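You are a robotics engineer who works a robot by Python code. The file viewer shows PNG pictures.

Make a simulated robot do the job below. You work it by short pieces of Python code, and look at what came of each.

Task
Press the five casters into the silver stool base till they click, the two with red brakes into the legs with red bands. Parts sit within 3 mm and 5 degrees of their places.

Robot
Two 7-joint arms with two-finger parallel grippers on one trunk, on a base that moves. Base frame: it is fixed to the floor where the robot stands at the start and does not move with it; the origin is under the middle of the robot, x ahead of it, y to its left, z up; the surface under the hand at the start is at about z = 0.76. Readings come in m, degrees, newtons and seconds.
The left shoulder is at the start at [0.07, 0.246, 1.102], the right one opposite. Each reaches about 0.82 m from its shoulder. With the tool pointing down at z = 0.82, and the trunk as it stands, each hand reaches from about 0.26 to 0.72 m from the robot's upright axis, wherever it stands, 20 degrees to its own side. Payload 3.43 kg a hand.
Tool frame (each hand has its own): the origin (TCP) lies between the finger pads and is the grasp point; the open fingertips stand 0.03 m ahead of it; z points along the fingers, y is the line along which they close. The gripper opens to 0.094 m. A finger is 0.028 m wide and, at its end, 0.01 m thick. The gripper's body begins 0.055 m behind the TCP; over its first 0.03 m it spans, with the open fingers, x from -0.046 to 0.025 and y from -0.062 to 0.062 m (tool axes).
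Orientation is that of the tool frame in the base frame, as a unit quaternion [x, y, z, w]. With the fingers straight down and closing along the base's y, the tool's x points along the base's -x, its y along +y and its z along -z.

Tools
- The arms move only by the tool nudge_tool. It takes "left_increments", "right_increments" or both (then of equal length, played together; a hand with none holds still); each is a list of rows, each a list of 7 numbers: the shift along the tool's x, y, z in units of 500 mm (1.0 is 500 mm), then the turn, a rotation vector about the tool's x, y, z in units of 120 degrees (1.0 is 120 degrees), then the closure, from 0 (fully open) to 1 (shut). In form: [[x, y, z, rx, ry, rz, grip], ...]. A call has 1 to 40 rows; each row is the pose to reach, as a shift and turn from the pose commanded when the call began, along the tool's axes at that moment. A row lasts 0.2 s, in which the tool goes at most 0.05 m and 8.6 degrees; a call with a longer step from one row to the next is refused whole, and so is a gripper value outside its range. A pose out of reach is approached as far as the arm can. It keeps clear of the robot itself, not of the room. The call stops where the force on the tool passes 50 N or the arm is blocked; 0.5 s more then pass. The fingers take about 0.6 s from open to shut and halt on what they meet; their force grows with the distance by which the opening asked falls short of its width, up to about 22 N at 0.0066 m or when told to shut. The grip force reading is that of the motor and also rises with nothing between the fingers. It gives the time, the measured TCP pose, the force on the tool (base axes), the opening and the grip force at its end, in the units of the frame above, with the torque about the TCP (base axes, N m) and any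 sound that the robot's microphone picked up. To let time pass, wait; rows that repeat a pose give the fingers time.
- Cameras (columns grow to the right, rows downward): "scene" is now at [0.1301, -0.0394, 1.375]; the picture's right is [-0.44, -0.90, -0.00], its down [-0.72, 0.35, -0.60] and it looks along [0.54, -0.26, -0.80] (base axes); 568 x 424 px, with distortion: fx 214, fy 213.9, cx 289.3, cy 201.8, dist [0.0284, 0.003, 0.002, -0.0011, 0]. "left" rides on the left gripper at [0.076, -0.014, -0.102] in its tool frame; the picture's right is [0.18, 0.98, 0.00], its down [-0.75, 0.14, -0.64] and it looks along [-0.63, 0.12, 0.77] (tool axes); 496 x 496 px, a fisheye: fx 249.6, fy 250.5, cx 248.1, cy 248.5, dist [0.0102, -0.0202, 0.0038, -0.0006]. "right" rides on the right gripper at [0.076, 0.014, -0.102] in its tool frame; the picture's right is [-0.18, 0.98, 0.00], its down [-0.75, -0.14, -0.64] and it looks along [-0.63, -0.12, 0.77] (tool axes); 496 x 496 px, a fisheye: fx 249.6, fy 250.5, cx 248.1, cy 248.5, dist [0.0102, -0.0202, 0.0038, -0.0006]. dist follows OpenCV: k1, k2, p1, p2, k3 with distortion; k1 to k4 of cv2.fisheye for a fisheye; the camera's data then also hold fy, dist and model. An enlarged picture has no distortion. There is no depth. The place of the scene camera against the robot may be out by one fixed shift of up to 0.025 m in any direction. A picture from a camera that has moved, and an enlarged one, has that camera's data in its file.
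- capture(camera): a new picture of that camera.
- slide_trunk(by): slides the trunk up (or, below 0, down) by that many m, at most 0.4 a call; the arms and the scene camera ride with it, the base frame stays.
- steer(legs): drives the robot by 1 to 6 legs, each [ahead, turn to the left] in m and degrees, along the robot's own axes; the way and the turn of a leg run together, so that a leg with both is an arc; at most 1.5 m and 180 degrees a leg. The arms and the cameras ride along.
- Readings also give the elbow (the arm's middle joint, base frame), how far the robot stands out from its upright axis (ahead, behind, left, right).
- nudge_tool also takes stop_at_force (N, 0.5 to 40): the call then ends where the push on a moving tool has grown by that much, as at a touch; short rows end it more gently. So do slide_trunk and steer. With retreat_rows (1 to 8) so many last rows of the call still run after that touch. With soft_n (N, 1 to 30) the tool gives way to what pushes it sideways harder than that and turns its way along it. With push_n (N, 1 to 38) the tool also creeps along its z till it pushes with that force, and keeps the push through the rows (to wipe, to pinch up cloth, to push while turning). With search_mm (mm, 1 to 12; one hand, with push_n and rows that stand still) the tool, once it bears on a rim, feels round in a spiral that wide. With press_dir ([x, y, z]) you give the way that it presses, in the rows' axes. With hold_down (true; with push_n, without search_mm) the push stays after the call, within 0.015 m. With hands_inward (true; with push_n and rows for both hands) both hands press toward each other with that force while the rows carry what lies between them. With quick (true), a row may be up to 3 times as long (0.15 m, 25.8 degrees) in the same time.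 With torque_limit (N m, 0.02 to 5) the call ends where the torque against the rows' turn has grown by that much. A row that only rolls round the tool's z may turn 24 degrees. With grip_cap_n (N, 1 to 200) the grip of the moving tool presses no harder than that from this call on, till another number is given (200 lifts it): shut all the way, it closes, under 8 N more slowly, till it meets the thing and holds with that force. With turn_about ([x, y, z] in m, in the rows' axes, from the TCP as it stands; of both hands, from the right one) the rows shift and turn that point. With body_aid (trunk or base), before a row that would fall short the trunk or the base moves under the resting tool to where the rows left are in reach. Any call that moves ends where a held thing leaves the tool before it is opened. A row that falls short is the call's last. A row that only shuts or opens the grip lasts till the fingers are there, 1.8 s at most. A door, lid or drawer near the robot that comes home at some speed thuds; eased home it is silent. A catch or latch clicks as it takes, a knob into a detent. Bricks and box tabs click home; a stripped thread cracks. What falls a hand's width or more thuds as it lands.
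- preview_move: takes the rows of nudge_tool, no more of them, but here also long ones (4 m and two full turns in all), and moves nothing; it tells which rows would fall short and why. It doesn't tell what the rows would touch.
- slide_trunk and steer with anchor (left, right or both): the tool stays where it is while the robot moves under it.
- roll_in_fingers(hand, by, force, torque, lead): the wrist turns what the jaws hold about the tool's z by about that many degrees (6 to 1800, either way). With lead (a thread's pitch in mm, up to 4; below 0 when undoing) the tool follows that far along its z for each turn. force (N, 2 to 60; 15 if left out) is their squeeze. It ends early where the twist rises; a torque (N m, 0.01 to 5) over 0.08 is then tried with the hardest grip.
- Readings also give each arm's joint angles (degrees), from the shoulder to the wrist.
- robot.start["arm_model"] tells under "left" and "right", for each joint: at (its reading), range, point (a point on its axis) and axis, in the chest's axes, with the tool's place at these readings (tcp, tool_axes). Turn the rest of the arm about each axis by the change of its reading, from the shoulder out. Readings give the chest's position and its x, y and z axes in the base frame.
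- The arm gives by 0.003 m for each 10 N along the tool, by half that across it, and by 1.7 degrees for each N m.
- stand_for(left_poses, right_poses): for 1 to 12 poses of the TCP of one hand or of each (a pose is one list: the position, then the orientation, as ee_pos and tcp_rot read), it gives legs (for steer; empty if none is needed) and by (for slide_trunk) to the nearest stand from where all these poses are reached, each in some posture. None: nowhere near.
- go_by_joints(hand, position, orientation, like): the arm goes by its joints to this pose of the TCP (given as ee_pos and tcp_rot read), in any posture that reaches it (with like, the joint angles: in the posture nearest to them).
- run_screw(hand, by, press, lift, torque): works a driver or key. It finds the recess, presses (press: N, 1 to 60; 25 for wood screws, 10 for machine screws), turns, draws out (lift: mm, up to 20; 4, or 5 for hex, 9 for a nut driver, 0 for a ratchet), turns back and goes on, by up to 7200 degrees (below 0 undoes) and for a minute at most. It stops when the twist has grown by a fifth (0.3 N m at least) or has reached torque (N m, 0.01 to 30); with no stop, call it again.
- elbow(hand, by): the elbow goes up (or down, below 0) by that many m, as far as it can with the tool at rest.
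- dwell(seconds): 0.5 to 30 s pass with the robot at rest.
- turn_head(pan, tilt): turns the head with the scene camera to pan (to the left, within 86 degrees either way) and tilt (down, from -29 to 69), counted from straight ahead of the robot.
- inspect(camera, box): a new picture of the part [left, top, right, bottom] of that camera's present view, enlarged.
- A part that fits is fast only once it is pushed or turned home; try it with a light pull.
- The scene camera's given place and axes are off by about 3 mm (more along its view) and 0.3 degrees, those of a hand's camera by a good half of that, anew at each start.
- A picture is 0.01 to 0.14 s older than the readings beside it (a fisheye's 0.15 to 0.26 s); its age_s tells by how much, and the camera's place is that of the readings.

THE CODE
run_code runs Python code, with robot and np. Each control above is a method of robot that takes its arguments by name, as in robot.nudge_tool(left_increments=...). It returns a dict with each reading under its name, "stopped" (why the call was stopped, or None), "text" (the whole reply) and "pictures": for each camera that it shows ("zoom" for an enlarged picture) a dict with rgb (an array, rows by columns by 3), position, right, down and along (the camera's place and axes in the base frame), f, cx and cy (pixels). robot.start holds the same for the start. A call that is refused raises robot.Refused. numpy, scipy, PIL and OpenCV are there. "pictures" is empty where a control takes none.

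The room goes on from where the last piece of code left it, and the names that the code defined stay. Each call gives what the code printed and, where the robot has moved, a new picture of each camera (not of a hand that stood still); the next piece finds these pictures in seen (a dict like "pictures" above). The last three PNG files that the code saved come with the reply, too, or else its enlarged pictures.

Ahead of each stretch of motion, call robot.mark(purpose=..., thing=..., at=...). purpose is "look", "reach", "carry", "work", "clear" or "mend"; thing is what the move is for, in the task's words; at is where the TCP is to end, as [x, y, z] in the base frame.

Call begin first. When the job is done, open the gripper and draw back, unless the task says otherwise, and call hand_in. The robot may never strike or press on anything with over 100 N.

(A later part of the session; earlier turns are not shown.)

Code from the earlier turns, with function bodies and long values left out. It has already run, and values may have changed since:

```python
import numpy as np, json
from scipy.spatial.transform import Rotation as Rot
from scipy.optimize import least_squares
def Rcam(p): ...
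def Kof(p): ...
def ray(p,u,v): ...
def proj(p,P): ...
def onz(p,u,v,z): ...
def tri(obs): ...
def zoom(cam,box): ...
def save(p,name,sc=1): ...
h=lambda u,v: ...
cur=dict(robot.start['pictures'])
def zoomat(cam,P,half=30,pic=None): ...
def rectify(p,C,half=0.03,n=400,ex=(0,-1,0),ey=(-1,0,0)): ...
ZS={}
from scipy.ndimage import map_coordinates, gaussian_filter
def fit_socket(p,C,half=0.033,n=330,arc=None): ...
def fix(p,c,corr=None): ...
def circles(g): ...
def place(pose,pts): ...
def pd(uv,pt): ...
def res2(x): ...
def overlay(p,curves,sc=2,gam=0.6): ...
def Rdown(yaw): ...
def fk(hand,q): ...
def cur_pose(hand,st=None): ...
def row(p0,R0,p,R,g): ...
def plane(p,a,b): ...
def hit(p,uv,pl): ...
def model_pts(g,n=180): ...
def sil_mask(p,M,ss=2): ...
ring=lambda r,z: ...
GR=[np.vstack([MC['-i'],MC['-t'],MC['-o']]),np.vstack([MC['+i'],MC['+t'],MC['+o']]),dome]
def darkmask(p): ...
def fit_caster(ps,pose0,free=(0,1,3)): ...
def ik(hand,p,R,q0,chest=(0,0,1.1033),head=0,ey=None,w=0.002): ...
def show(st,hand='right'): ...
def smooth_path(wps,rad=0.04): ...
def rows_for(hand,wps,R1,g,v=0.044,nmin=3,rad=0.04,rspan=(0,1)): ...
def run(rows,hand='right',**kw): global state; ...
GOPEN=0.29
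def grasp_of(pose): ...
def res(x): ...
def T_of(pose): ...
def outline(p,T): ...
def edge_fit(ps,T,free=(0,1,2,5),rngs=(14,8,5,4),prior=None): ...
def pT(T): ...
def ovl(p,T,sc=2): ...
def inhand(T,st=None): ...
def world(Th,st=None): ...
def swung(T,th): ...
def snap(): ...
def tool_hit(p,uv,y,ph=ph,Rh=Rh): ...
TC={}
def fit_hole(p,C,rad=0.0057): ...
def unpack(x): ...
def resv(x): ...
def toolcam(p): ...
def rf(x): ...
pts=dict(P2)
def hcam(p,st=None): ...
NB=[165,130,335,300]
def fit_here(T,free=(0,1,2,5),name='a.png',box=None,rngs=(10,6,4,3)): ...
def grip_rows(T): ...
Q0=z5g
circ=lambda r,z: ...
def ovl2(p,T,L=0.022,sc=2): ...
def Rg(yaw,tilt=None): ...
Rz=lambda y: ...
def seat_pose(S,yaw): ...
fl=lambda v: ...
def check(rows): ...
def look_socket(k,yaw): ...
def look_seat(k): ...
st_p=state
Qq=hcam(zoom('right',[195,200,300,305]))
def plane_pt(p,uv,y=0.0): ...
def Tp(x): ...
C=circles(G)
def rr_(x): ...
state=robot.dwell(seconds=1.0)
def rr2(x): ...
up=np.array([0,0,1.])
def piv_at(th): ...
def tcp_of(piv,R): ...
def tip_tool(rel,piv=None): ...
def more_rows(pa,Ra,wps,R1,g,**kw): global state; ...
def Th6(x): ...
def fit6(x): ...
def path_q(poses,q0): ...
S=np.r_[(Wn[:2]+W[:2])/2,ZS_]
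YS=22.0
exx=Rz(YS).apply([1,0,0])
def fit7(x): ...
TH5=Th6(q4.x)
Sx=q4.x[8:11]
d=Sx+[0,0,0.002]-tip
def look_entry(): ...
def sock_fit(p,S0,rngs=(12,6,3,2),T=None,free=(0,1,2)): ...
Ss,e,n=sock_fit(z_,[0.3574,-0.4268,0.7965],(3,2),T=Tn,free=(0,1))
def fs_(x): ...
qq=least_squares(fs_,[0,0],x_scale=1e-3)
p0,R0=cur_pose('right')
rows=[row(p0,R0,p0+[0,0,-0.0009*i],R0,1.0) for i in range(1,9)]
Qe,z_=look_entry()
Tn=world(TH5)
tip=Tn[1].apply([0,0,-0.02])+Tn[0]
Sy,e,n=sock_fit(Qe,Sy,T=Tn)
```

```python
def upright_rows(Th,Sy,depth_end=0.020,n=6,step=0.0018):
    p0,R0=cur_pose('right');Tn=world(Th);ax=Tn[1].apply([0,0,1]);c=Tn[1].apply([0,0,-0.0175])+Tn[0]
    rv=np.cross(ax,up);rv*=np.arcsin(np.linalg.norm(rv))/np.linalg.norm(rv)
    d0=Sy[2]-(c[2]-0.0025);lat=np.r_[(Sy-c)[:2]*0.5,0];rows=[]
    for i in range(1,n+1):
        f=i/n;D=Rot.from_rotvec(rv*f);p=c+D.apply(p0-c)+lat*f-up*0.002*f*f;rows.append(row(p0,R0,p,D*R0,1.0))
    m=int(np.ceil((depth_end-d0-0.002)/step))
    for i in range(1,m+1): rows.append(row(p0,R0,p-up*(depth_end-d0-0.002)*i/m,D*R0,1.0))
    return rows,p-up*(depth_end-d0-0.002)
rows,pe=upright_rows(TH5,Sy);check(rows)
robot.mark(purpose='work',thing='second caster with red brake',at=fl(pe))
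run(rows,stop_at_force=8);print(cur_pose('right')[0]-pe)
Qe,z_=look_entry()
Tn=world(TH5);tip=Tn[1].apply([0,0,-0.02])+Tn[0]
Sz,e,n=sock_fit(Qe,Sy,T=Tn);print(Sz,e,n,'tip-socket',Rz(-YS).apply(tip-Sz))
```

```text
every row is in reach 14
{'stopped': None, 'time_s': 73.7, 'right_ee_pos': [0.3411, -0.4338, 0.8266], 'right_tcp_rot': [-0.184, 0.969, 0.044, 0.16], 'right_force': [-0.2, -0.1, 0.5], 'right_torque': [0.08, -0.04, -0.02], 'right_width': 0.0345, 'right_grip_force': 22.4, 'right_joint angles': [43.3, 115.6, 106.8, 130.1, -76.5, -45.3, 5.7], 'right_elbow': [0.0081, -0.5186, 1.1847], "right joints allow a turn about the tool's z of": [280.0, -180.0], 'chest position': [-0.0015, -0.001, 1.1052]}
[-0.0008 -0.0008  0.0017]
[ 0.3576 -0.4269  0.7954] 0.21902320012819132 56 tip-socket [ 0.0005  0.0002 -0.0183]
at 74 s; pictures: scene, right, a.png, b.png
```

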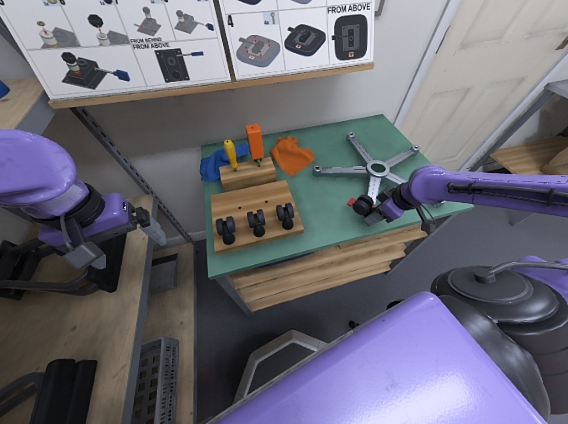

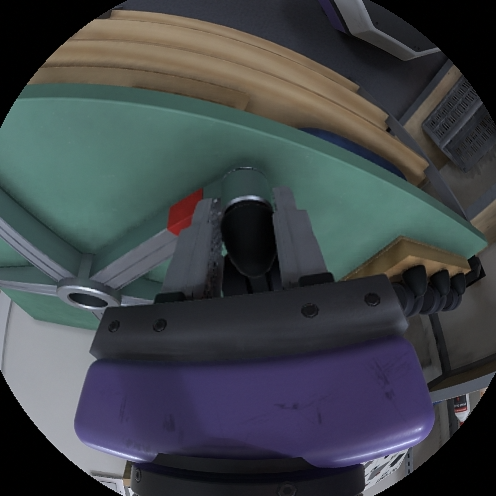

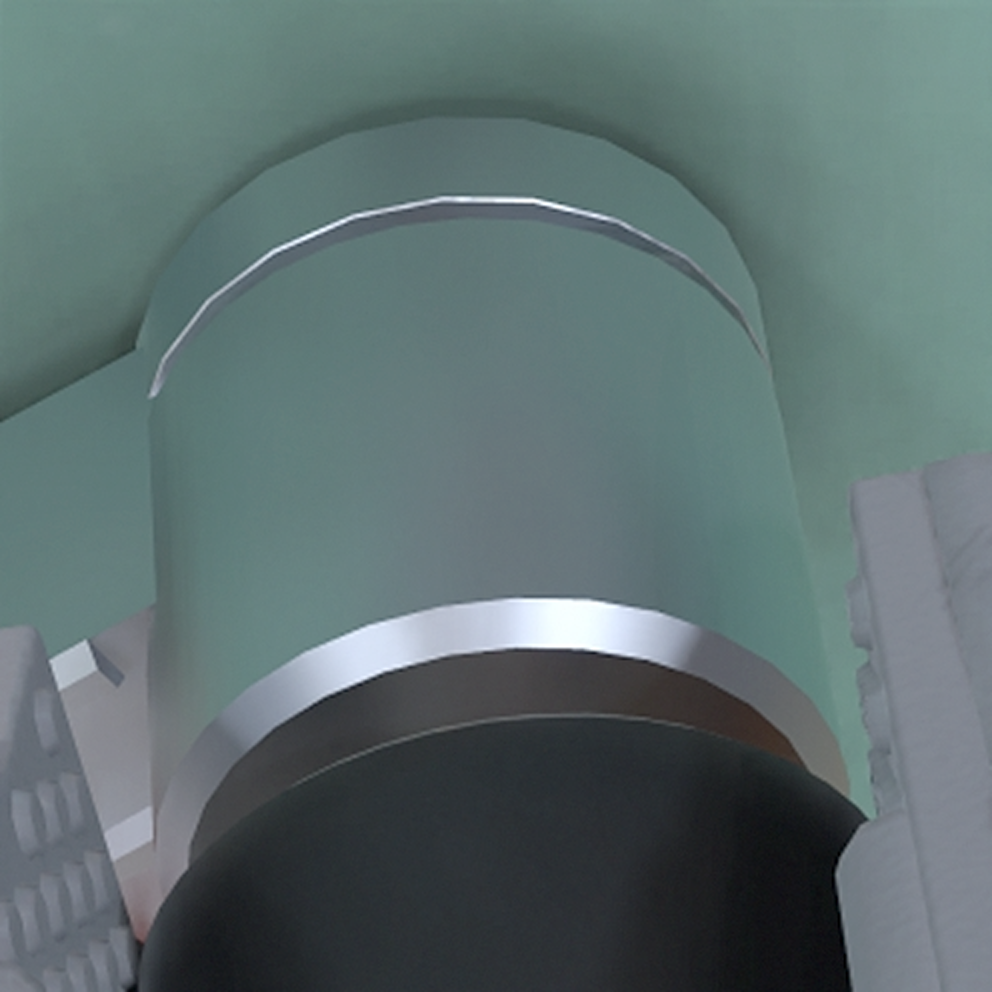

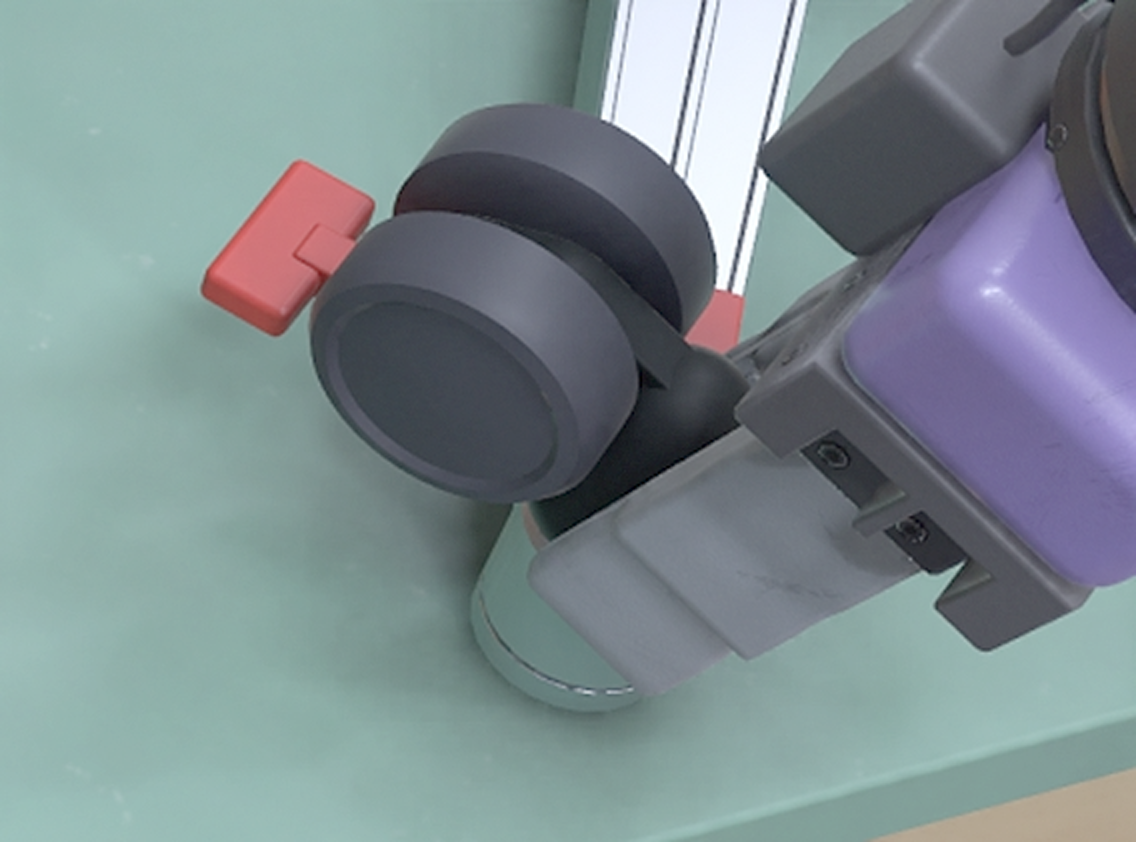

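```python
p0,R0=cur_pose('right')
rows=[row(p0,R0,p0+[0,0,-0.0015*i],R0,1.0) for i in range(1,7)];rows+=[rows[-1]]*2
run(rows,stop_at_force=30);print(cur_pose('right')[0]-pe);print([l for l in state['text'].split('\n') if 'sound' in l or 'click' in l])
Qe,z_=look_entry()
Tn=world(TH5);tip=Tn[1].apply([0,0,-0.02])+Tn[0]
Sz,e,n=sock_fit(Qe,Sy,T=Tn);print(Sz,e,n,'tip-socket',Rz(-YS).apply(tip-Sz))
```

```text
{'stopped': None, 'time_s': 75.4, 'left_mean force': [0.31, 0.32, -0.36], 'right_ee_pos': [0.3403, -0.4326, 0.8225], 'right_tcp_rot': [-0.183, 0.968, 0.042, 0.166], 'right_force': [-1.9, -1.4, 14.6], 'right_mean force': [-2.56, -1.38, 15.76], 'right_torque': [0.09, -0.15, 0.0], 'right_width': 0.0345, 'right_grip_force': 21.9, 'right_joint angles': [43.3, 115.3, 105.8, 129.8, -78.0, -43.8, 5.5], 'right_elbow': [0.0098, -0.5207, 1.1844], "right joints allow a turn about the tool's z of": [170.0, -180.0], 'chest position': [-0.0011, 0.0001, 1.106], 'heard': 'snap'}
[-0.0016  0.0004 -0.0024]
[]
numpy/_core/fromnumeric.py:3860: RuntimeWarning: Mean of empty slice.
  return _methods._mean(a, axis=axis, dtype=dtype,
numpy/_core/_methods.py:144: RuntimeWarning: invalid value encountered in scalar divide
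  ret = ret.dtype.type(ret / rcount)
[ 0.3585 -0.4259  0.7954] nan 0 tip-socket [-0.0004  0.0006 -0.0222]
at 75 s; pictures: scene, right, a.png, b.png
```

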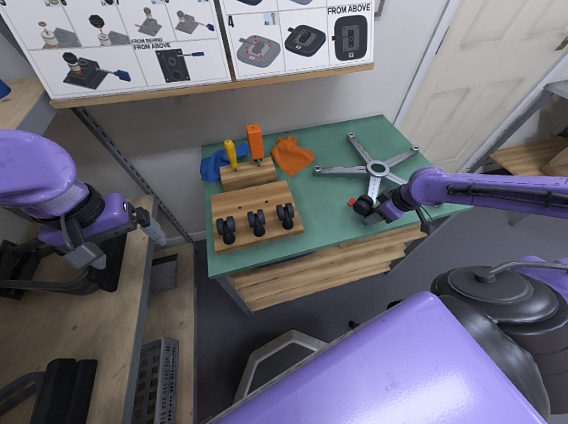

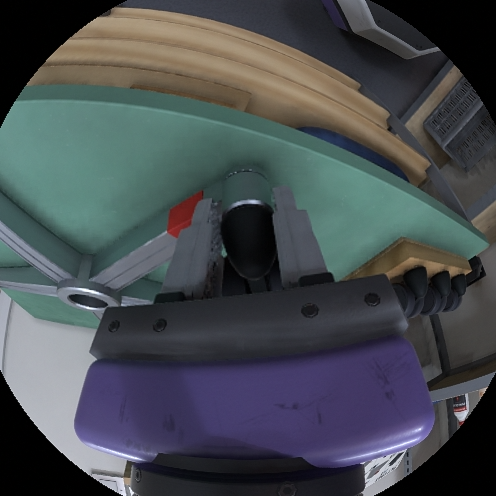

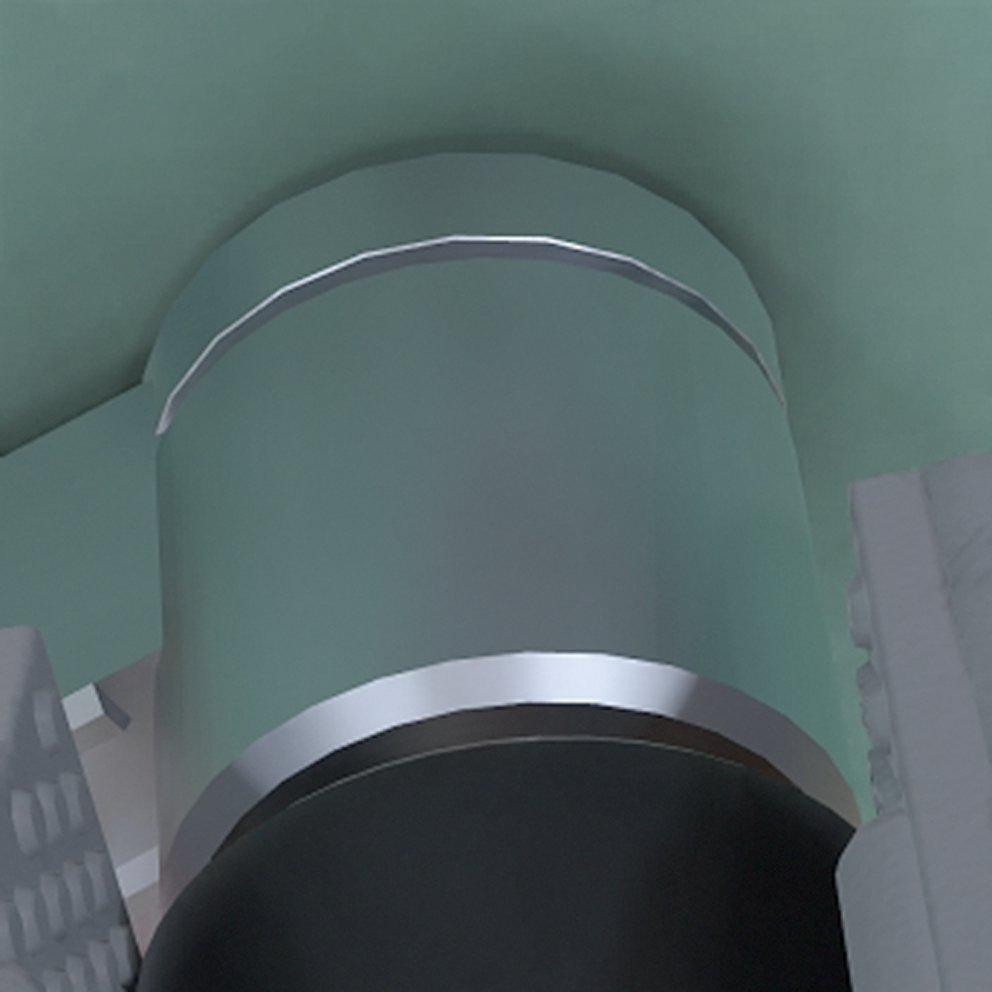

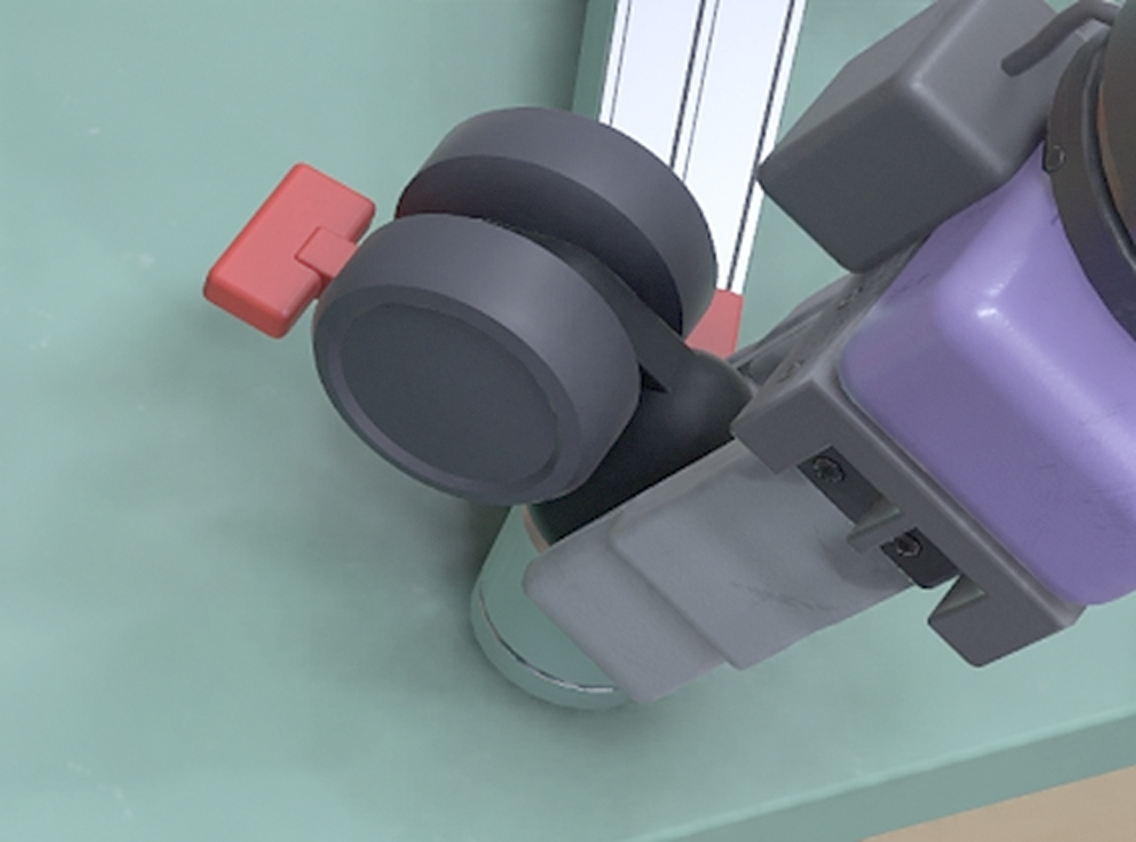

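```python
def pull(extra=0.002):
    p0,R0=cur_pose('right');F=state.get('right_mean force',state['right_force'])[2];d=F*0.0003+extra
    rows=[row(p0,R0,p0+up*d*f,R0,1.0) for f in (0.4,0.8,1,1,1)]
    run(rows);print('rose',cur_pose('right')[0]-p0)
pull()
Qe,z_=look_entry()
```

```text
{'stopped': None, 'time_s': 76.5, 'left_mean force': [-0.07, 0.0, -0.32], 'right_ee_pos': [0.3406, -0.4326, 0.8227], 'right_tcp_rot': [-0.183, 0.969, 0.041, 0.162], 'right_force': [-0.9, 1.4, -0.4], 'right_mean force': [-1.25, 0.68, 0.4], 'right_torque': [-0.16, -0.05, -0.07], 'right_width': 0.0345, 'right_grip_force': 22.3, 'right_joint angles': [43.4, 115.4, 106.2, 130.0, -77.8, -44.8, 6.2], 'right_elbow': [0.0098, -0.5207, 1.1844], "right joints allow a turn about the tool's z of": [280.0, -180.0], 'chest position': [0.0001, 0.0001, 1.1052]}
rose [0.0003 0.     0.0002]
at 77 s; pictures: scene, a.png, b.png
```

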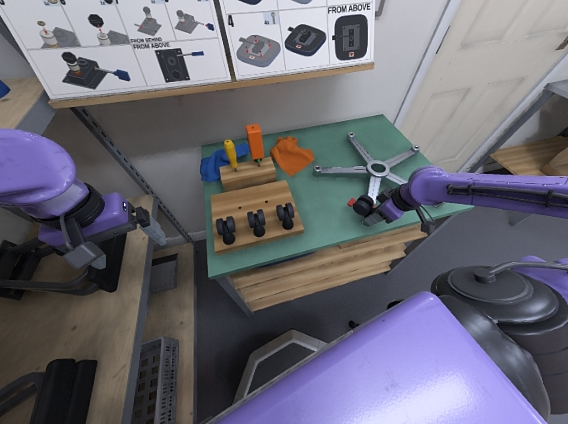

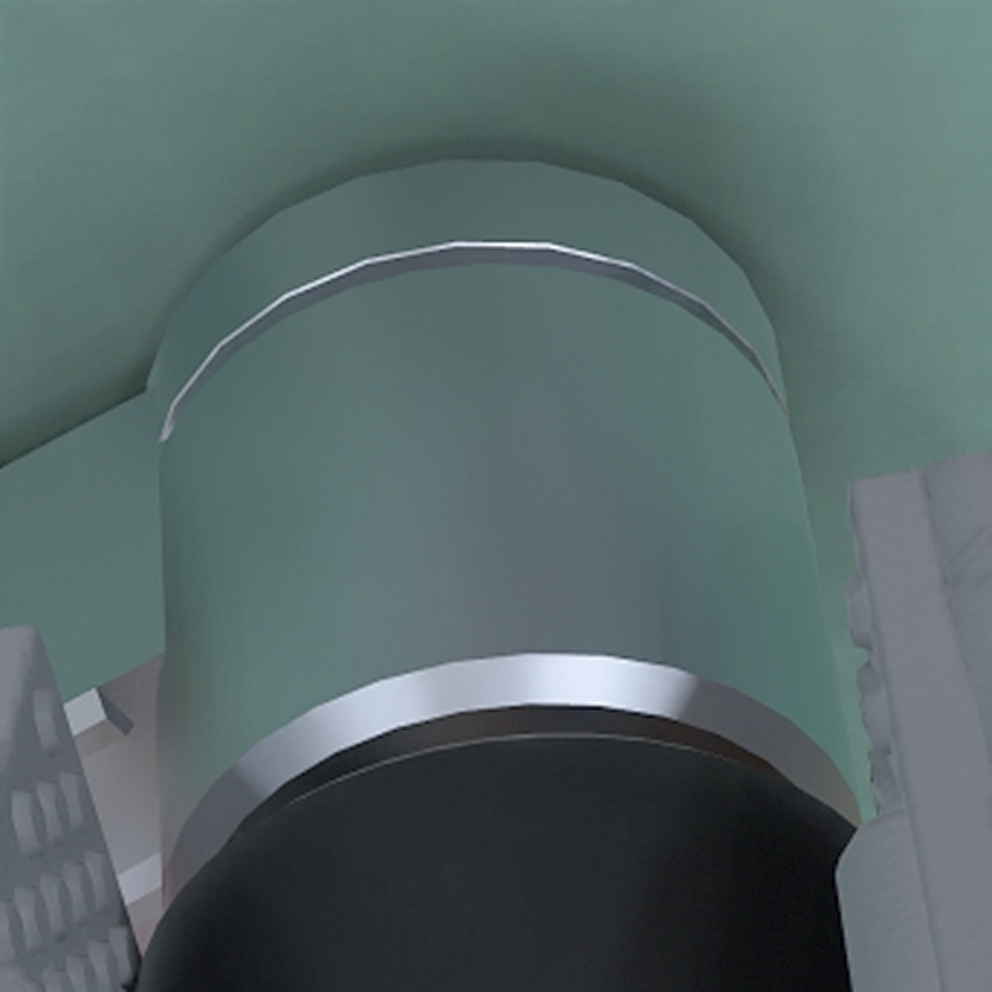

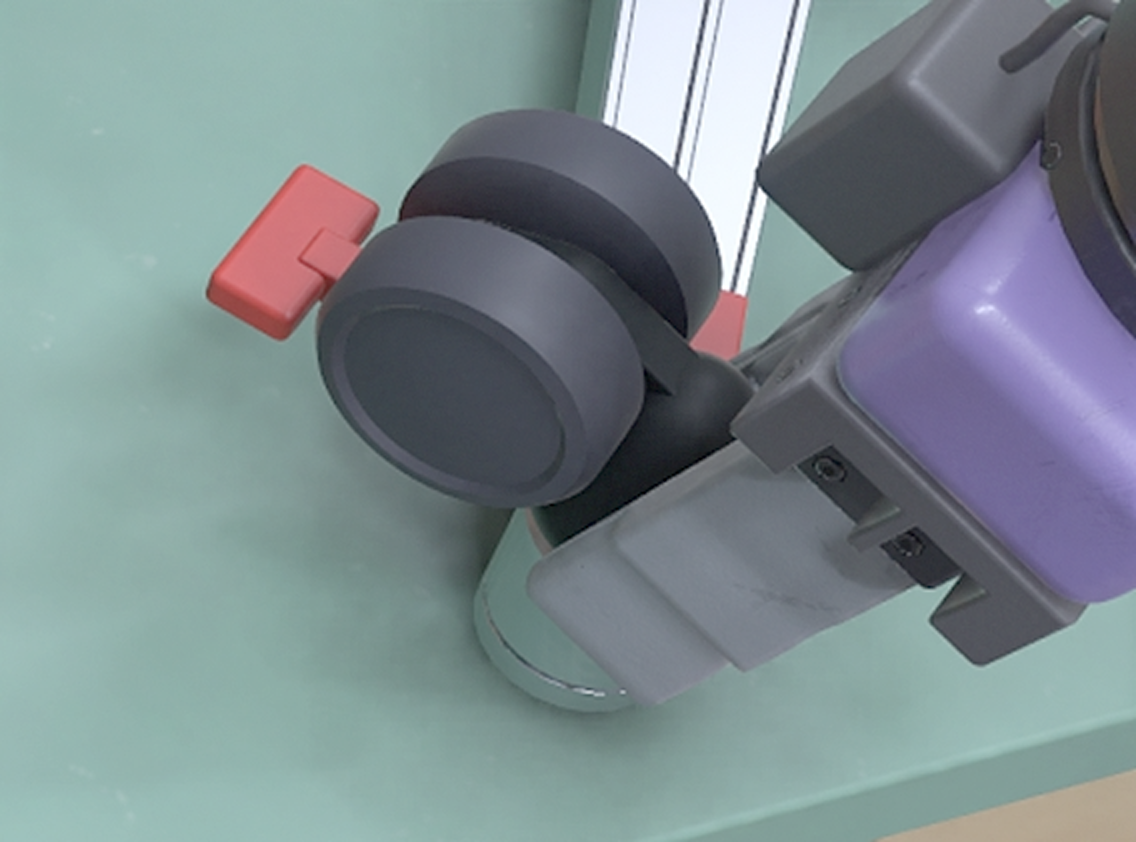

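```python
pull(0.0025)
Qe,z_=look_entry()
```

```text
{'stopped': None, 'time_s': 77.6, 'left_mean force': [-0.57, 0.38, 0.75], 'right_ee_pos': [0.3407, -0.4325, 0.8228], 'right_tcp_rot': [-0.183, 0.97, 0.041, 0.158], 'right_force': [-1.4, 0.6, -8.0], 'right_mean force': [-1.76, 1.0, -8.14], 'right_torque': [-0.16, 0.1, -0.05], 'right_width': 0.0345, 'right_grip_force': 21.6, 'right_joint angles': [43.3, 115.2, 106.5, 130.1, -77.8, -45.5, 6.8], 'right_elbow': [0.0098, -0.5207, 1.1844], "right joints allow a turn about the tool's z of": [280.0, -180.0], 'chest position': [0.0007, -0.0014, 1.106]}
rose [0.0001 0.0001 0.0001]
at 78 s; pictures: scene, a.png, b.png
```

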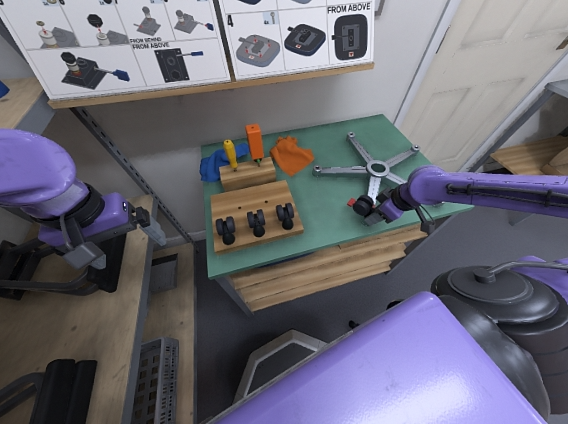

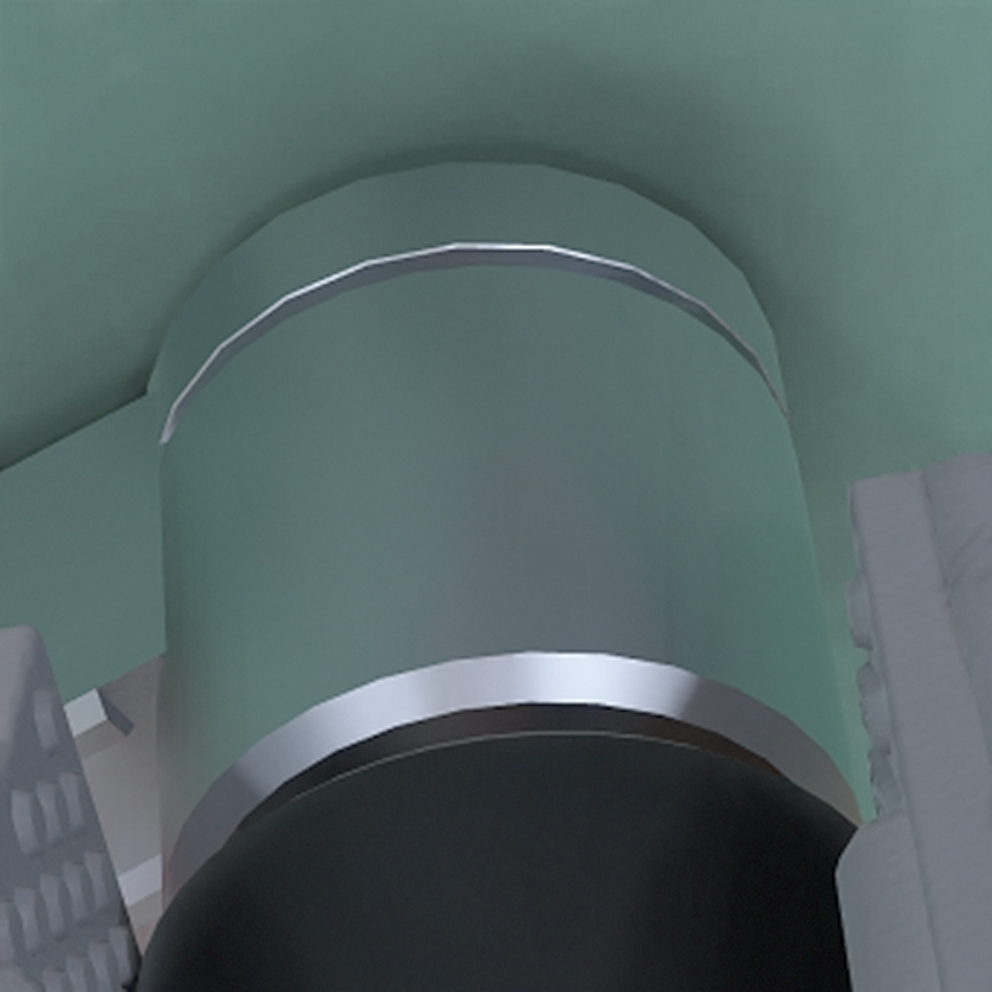

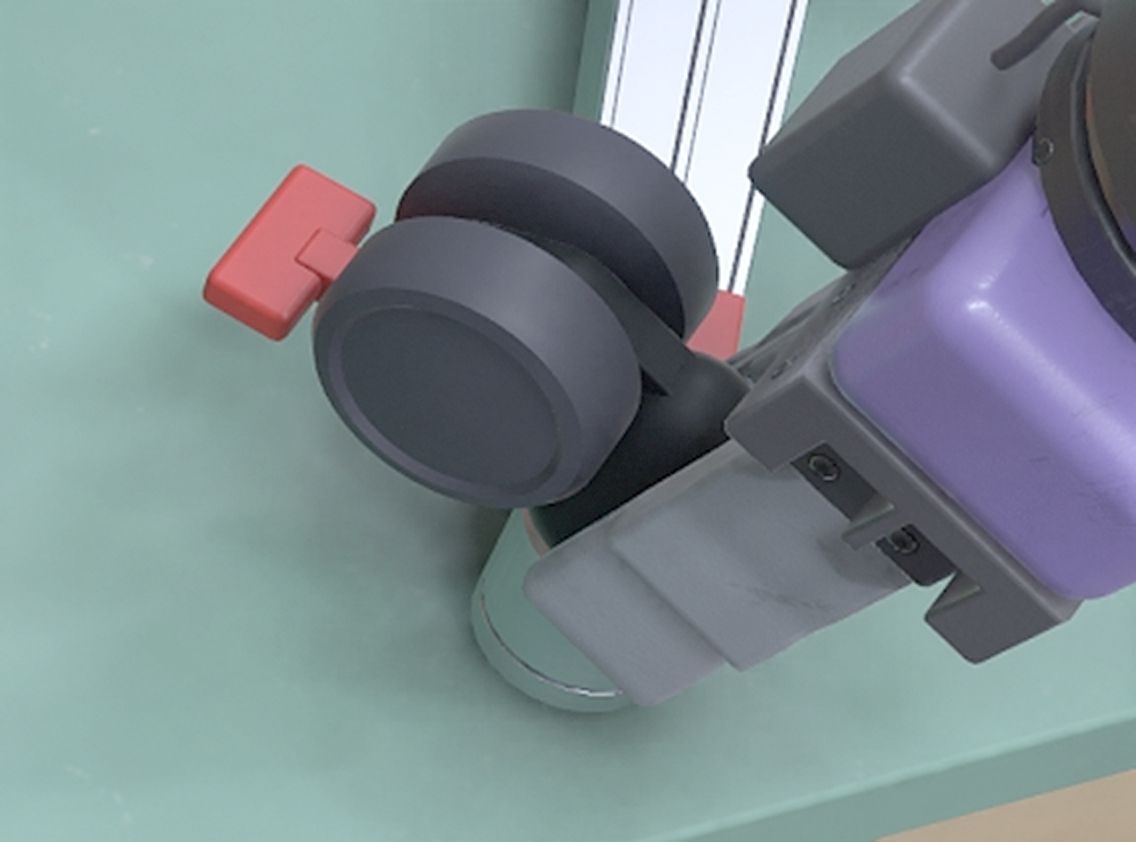

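```python
# housing profile from the stored side view
Ts=world(Th6([-0.0097,0,0.029,58.2,0,0]),st_p);nn=Ts[1].apply([1,0,0]);prof=[]
for uv in ((262,268),(254,290),(262,330),(280,385),(310,460),(345,535),(385,608),(430,662),(472,710),(520,735),(565,753),(610,750),(650,735),(690,700),(720,662),(745,600),(765,540)):
    J=Ts[1].inv().apply(hit(Qq,h(*uv),(nn,nn@Ts[0]))-Ts[0]);prof.append(J[1:]*1000)
print(np.array(prof).round(1).tolist())
GRIPP=np.array([-0.0084,0,0.0280])
def grip_pose(T):
    yaw=T[1].as_euler('xyz',degrees=True)[2];Rr=Rg(yaw,6);return np.r_[T[0][:2],0.790+0.0048]-Rr.apply(GRIPP),Rr
def release_rows():
    p0,R0=cur_pose('right');F=state.get('right_mean force',state['right_force'])[2];d=up*F*0.0003
    return [row(p0,R0,p0+d,R0,1.0),row(p0,R0,p0+d,R0,GOPEN)],p0+d,R0
g,Rr=grip_pose((TC['c3'][0]+[-0.002,-0.001,0],Rz(-10.3)))
rows,pa,Ra=release_rows()
rows+=more_rows(pa,Ra,[pa+[0,0,0.085],g+[-0.03,-0.02,0.09],g+[0,0,0.02]],Rr,GOPEN,v=0.044,rad=0.035,rspan=(0.12,0.8));check(rows)
robot.mark(purpose='clear',thing='second caster with red brake',at=fl(pa+[0,0,0.085]))
run(rows[:2])
robot.mark(purpose='reach',thing='first plain caster',at=fl(g))
p0,R0=cur_pose('right')
run(rows_for('right',[p0+[0,0,0.085],g+[-0.02,-0.005,0.09],g+[0,0,0.02]],Rr,GOPEN,v=0.044,rad=0.035,rspan=(0.12,0.8)))
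T3,z=fit_here((TC['c3'][0]+[-0.002,-0.001,0],Rz(-10.3)))
snap();z=zoomat('scene',S+0.01*exx+[0,0,0.025],22);save(overlay(z,[]),'b.png')
```

```text
[[-17.8, 3.9], [-18.6, 5.3], [-18.6, 8.2], [-18.0, 12.2], [-16.8, 17.8], [-15.2, 23.4], [-13.2, 29.1], [-10.7, 33.4], [-8.3, 37.3], [-5.1, 39.5], [-2.2, 41.3], [1.1, 41.5], [4.0, 40.8], [7.2, 38.6], [9.7, 36.2], [12.1, 32.0], [14.1, 28.0]]
every row is in reach 22
{'stopped': None, 'time_s': 78.4, 'right_ee_pos': [0.3424, -0.4329, 0.8224], 'right_tcp_rot': [-0.183, 0.969, 0.045, 0.16], 'right_force': [0.8, -0.2, 0.2], 'right_torque': [0.04, 0.01, 0.04], 'right_width': 0.0666, 'right_grip_force': 0.1, 'right_joint angles': [43.6, 115.2, 106.1, 129.7, -77.1, -45.0, 5.7], 'right_elbow': [0.0098, -0.5207, 1.1844], "right joints allow a turn about the tool's z of": [280.0, -180.0], 'chest position': [0.0005, -0.0009, 1.1061]}
{'stopped': None, 'time_s': 82.9, 'right_ee_pos': [0.4608, -0.0015, 0.8409], 'right_tcp_rot': [0.088, 0.995, -0.006, 0.052], 'right_force': [-0.1, -0.2, -0.9], 'right_torque': [0.01, 0.01, -0.01], 'right_width': 0.0666, 'right_grip_force': 0.1, 'right_joint angles': [67.5, 19.1, 101.5, 98.2, -76.5, -118.4, 125.2], 'right_elbow': [0.3329, -0.3138, 1.0023], "right joints allow a turn about the tool's z of": [50.0, -300.0], 'chest position': [0.0, 0.0003, 1.1049]}
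fit [ 0.4751 -0.0047  0.7874] rpy [  0.     0.   -10.77] 0.41 | in hand [-0.009  -0.0005  0.0548] [ 0.09  6.   -0.66]
at 83 s; pictures: scene, right, a.png, b.png
```

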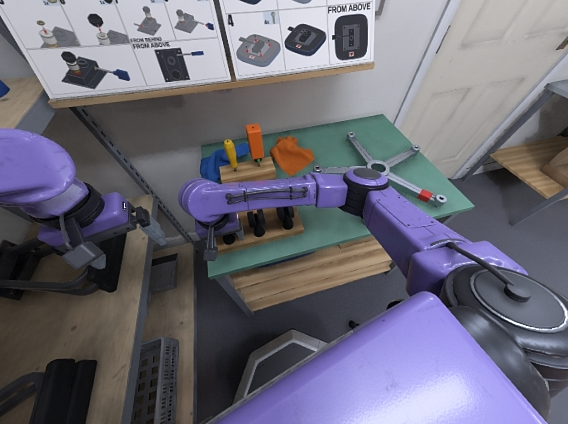

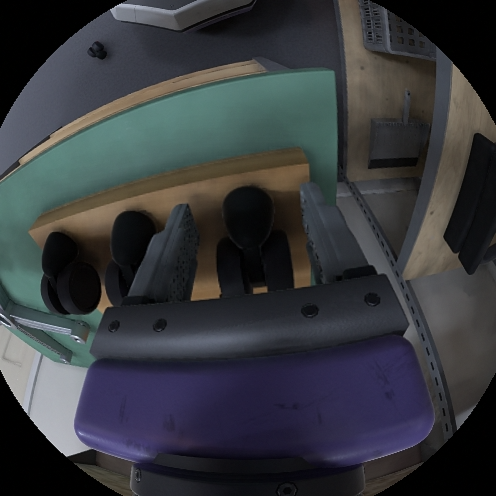

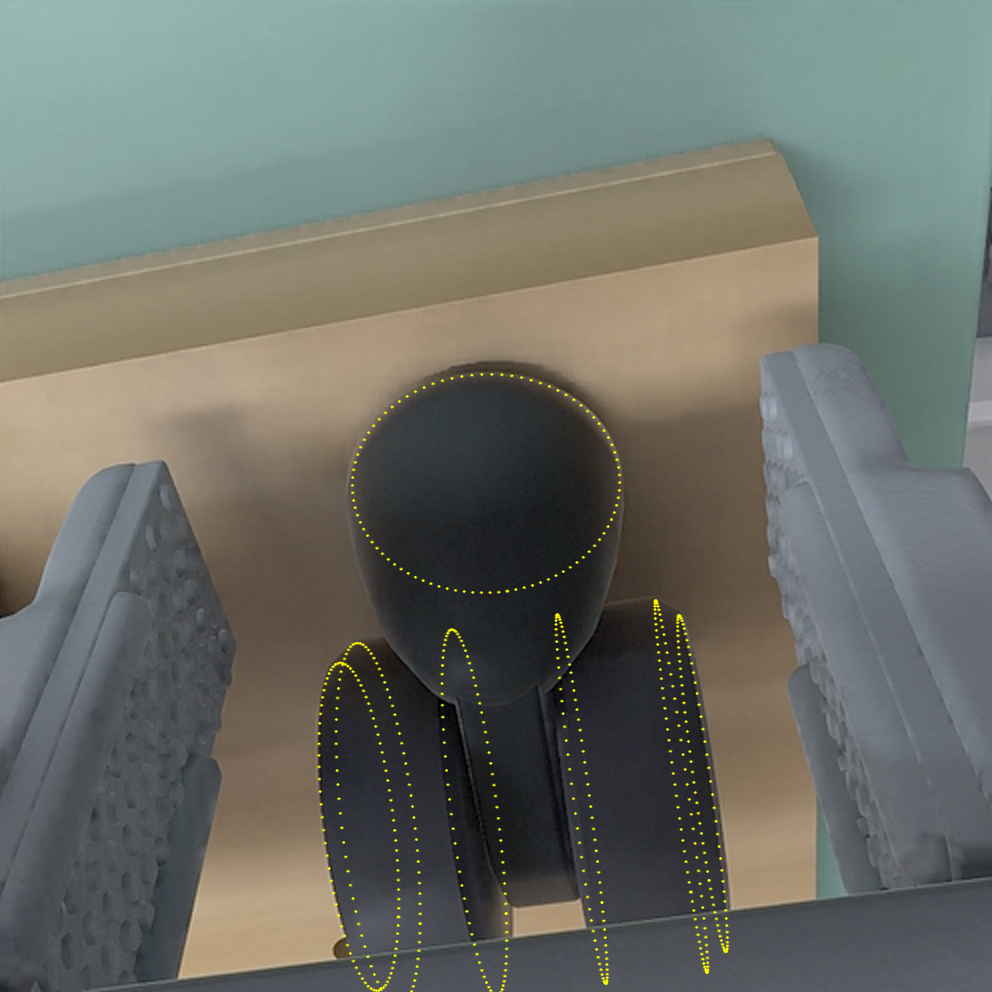

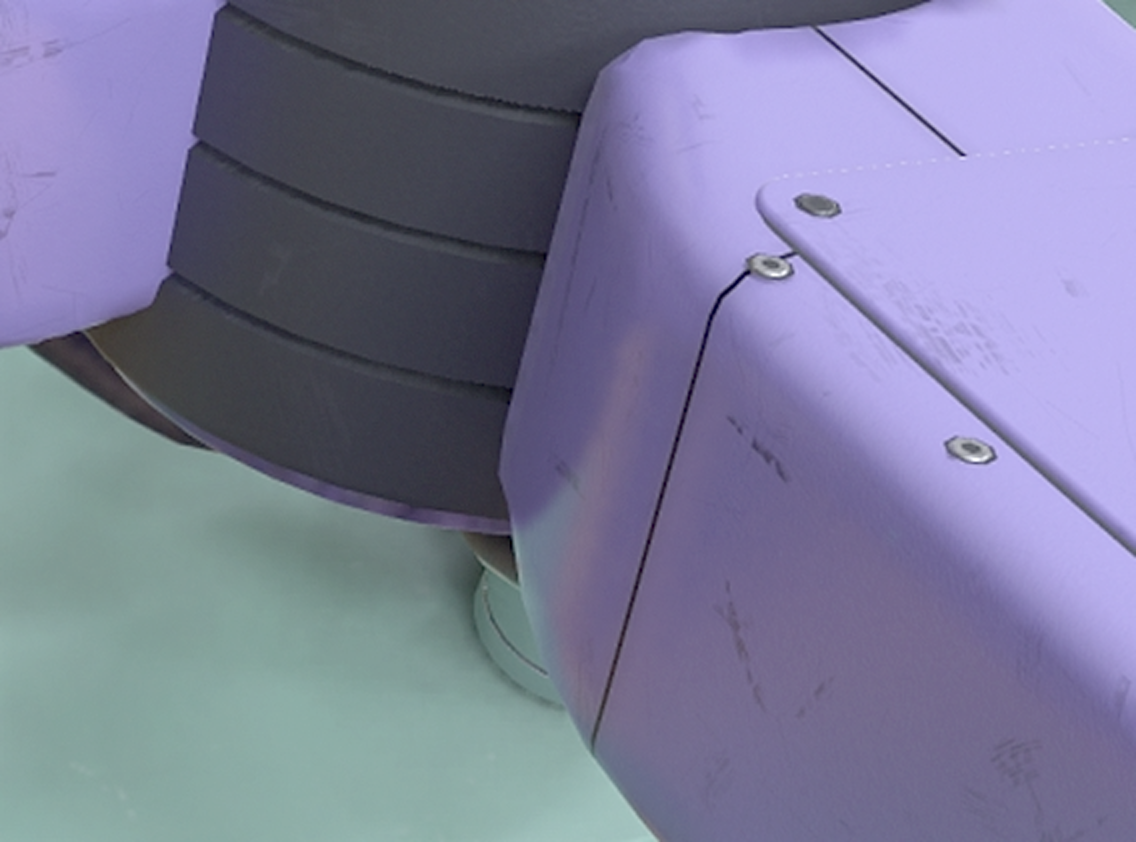

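```python
PROF=[(0.0176,0.0036),(0.0184,0.005),(0.0184,0.008),(0.0178,0.012),(0.0166,0.0178),(0.0152,0.0234),(0.0133,0.0291),(0.011,0.0334),(0.0085,0.0373),(0.0055,0.0397),(0.002,0.0414)]
def grip_rows(T,dx=0.0,dz=0.0):
    yaw=T[1].as_euler('xyz',degrees=True)[2];yaw=-10.3+0.5*(yaw+10.3)
    g=T[0]-Rz(yaw).apply([0.0110+dx,0,-0.0337-dz])
    rows=rows_for('right',[g],Rg(yaw,6),GOPEN,v=0.009)
    for i,r in enumerate(rows): r[6]=GOPEN+(0.42-GOPEN)*(i+1)/len(rows)
    rows+=[rows[-1][:6]+[0.42],rows[-1][:6]+[1.0],rows[-1][:6]+[1.0]]
    return g,rows
g,rows=grip_rows(T3);print(g)
run(rows);st_g3=state
Qg=zoom('right',NB);save(np.hstack([overlay(Q0,[],2,0.5)[300:950,200:800],overlay(Qg,[],2,0.5)[300:950,200:800]]),'a.png')
```

```text
[ 0.4643 -0.0027  0.8211]
{'stopped': None, 'time_s': 85.0, 'left_mean force': [-0.11, -0.36, 0.14], 'right_ee_pos': [0.465, -0.0022, 0.8206], 'right_tcp_rot': [0.093, 0.994, -0.006, 0.052], 'right_force': [0.0, 0.2, 3.1], 'right_mean force': [-0.28, 0.18, 2.59], 'right_torque': [-0.05, -0.02, -0.04], 'right_width': 0.0346, 'right_grip_force': 21.4, 'right_joint angles': [65.1, 18.8, 101.5, 96.4, -80.1, -116.5, 123.2], 'right_elbow': [0.3291, -0.3117, 0.9914], "right joints allow a turn about the tool's z of": [50.0, -290.0], 'chest position': [-0.0004, 0.0002, 1.1044]}
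at 85 s; pictures: scene, right, a.png
```

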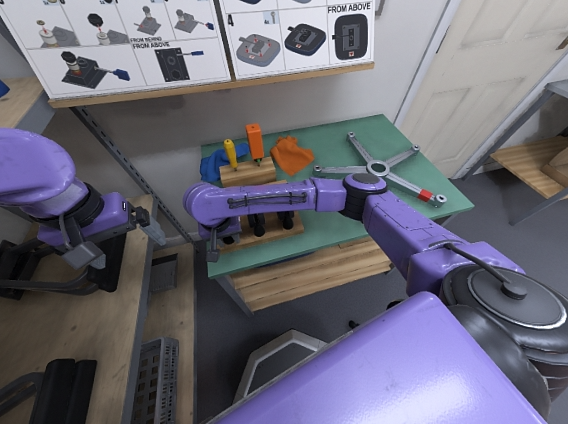

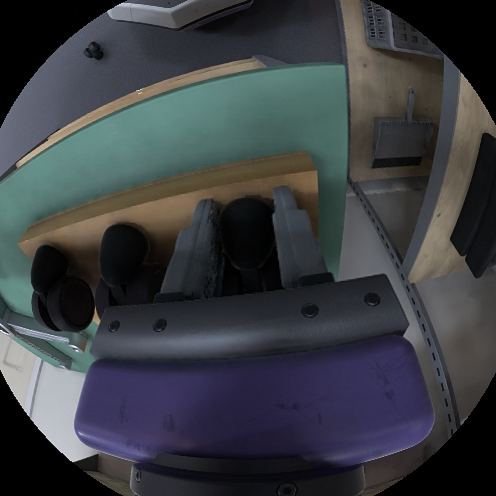

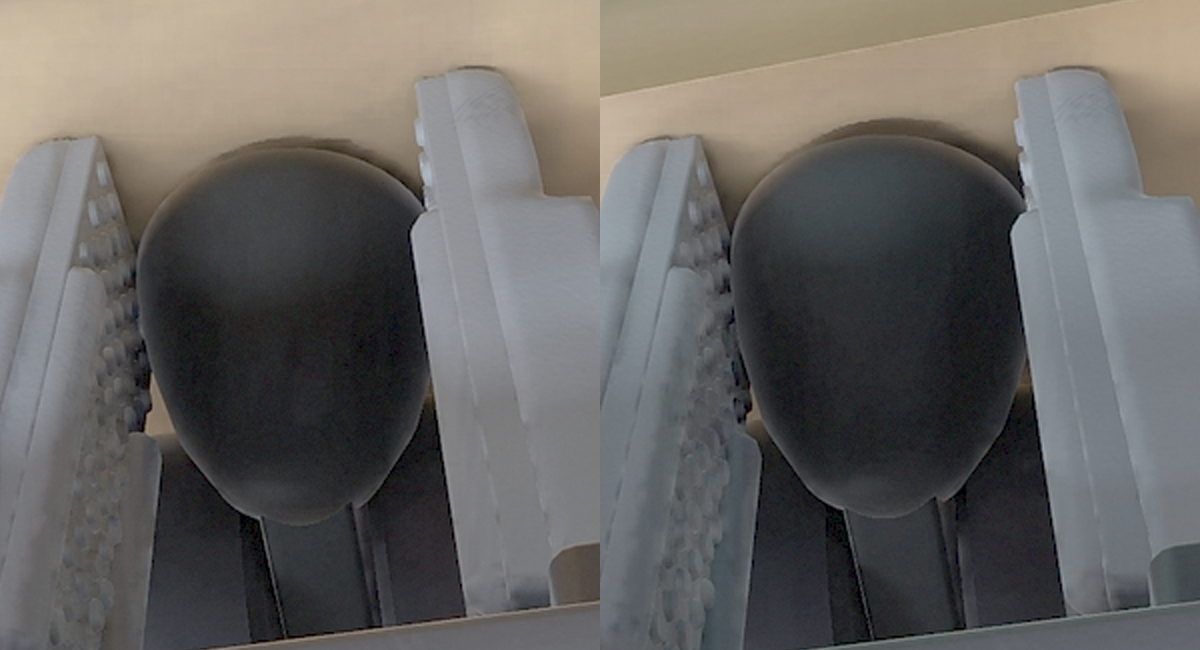

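```python
def lift_rows(hgt=0.03):
    p0,R0=cur_pose('right');c=p0+R0.apply([-0.005,0,0.050]);ax=R0.apply([0,-1,0]);rows=[]
    for dz,an in ((0.003,0),(0.009,0),(0.016,0),(0.0185,4),(0.0205,9),(0.023,15),(0.023+hgt*0.3,15),(0.023+hgt*0.7,15),(0.023+hgt,15)):
        D=Rot.from_rotvec(ax*np.radians(an));pa=c+D.apply(p0-c)+up*dz;rows.append(row(p0,R0,pa,D*R0,1.0))
    return rows,pa,D*R0
SA=np.r_[pts['A'][:2],0.7955]
rows,pa,Ra=lift_rows(0.02);check(rows)
robot.mark(purpose='carry',thing='first plain caster',at=fl(seat_pose(SA,-10)))
run(rows)
Qh_=zoom('right',NB);save(np.hstack([overlay(Qg,[],2,0.5)[250:950,200:800],overlay(Qh_,[],2,0.5)[250:950,200:800]]),'a.png')
cur['left']=robot.capture(camera='left')['pictures']['left']
P,R=cur_pose('right');zl=fix(zoomat('left',P+R.apply([-0.02,0,0.025]),45),'left');save(overlay(zl,[]),'b.png')
```

```text
every row is in reach 9
{'stopped': None, 'time_s': 87.3, 'right_ee_pos': [0.4536, -0.0003, 0.8595], 'right_tcp_rot': [0.092, 0.979, -0.018, 0.179], 'right_force': [0.4, -0.1, -0.3], 'right_torque': [0.02, 0.03, 0.0], 'right_width': 0.0345, 'right_grip_force': 21.2, 'right_joint angles': [69.6, 20.2, 97.6, 108.4, -87.1, -121.6, 135.8], 'right_elbow': [0.333, -0.3175, 1.0094], "right joints allow a turn about the tool's z of": [30.0, -300.0], 'chest position': [-0.0, -0.0004, 1.1052]}
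at 87 s; pictures: scene, right, a.png, b.png
```

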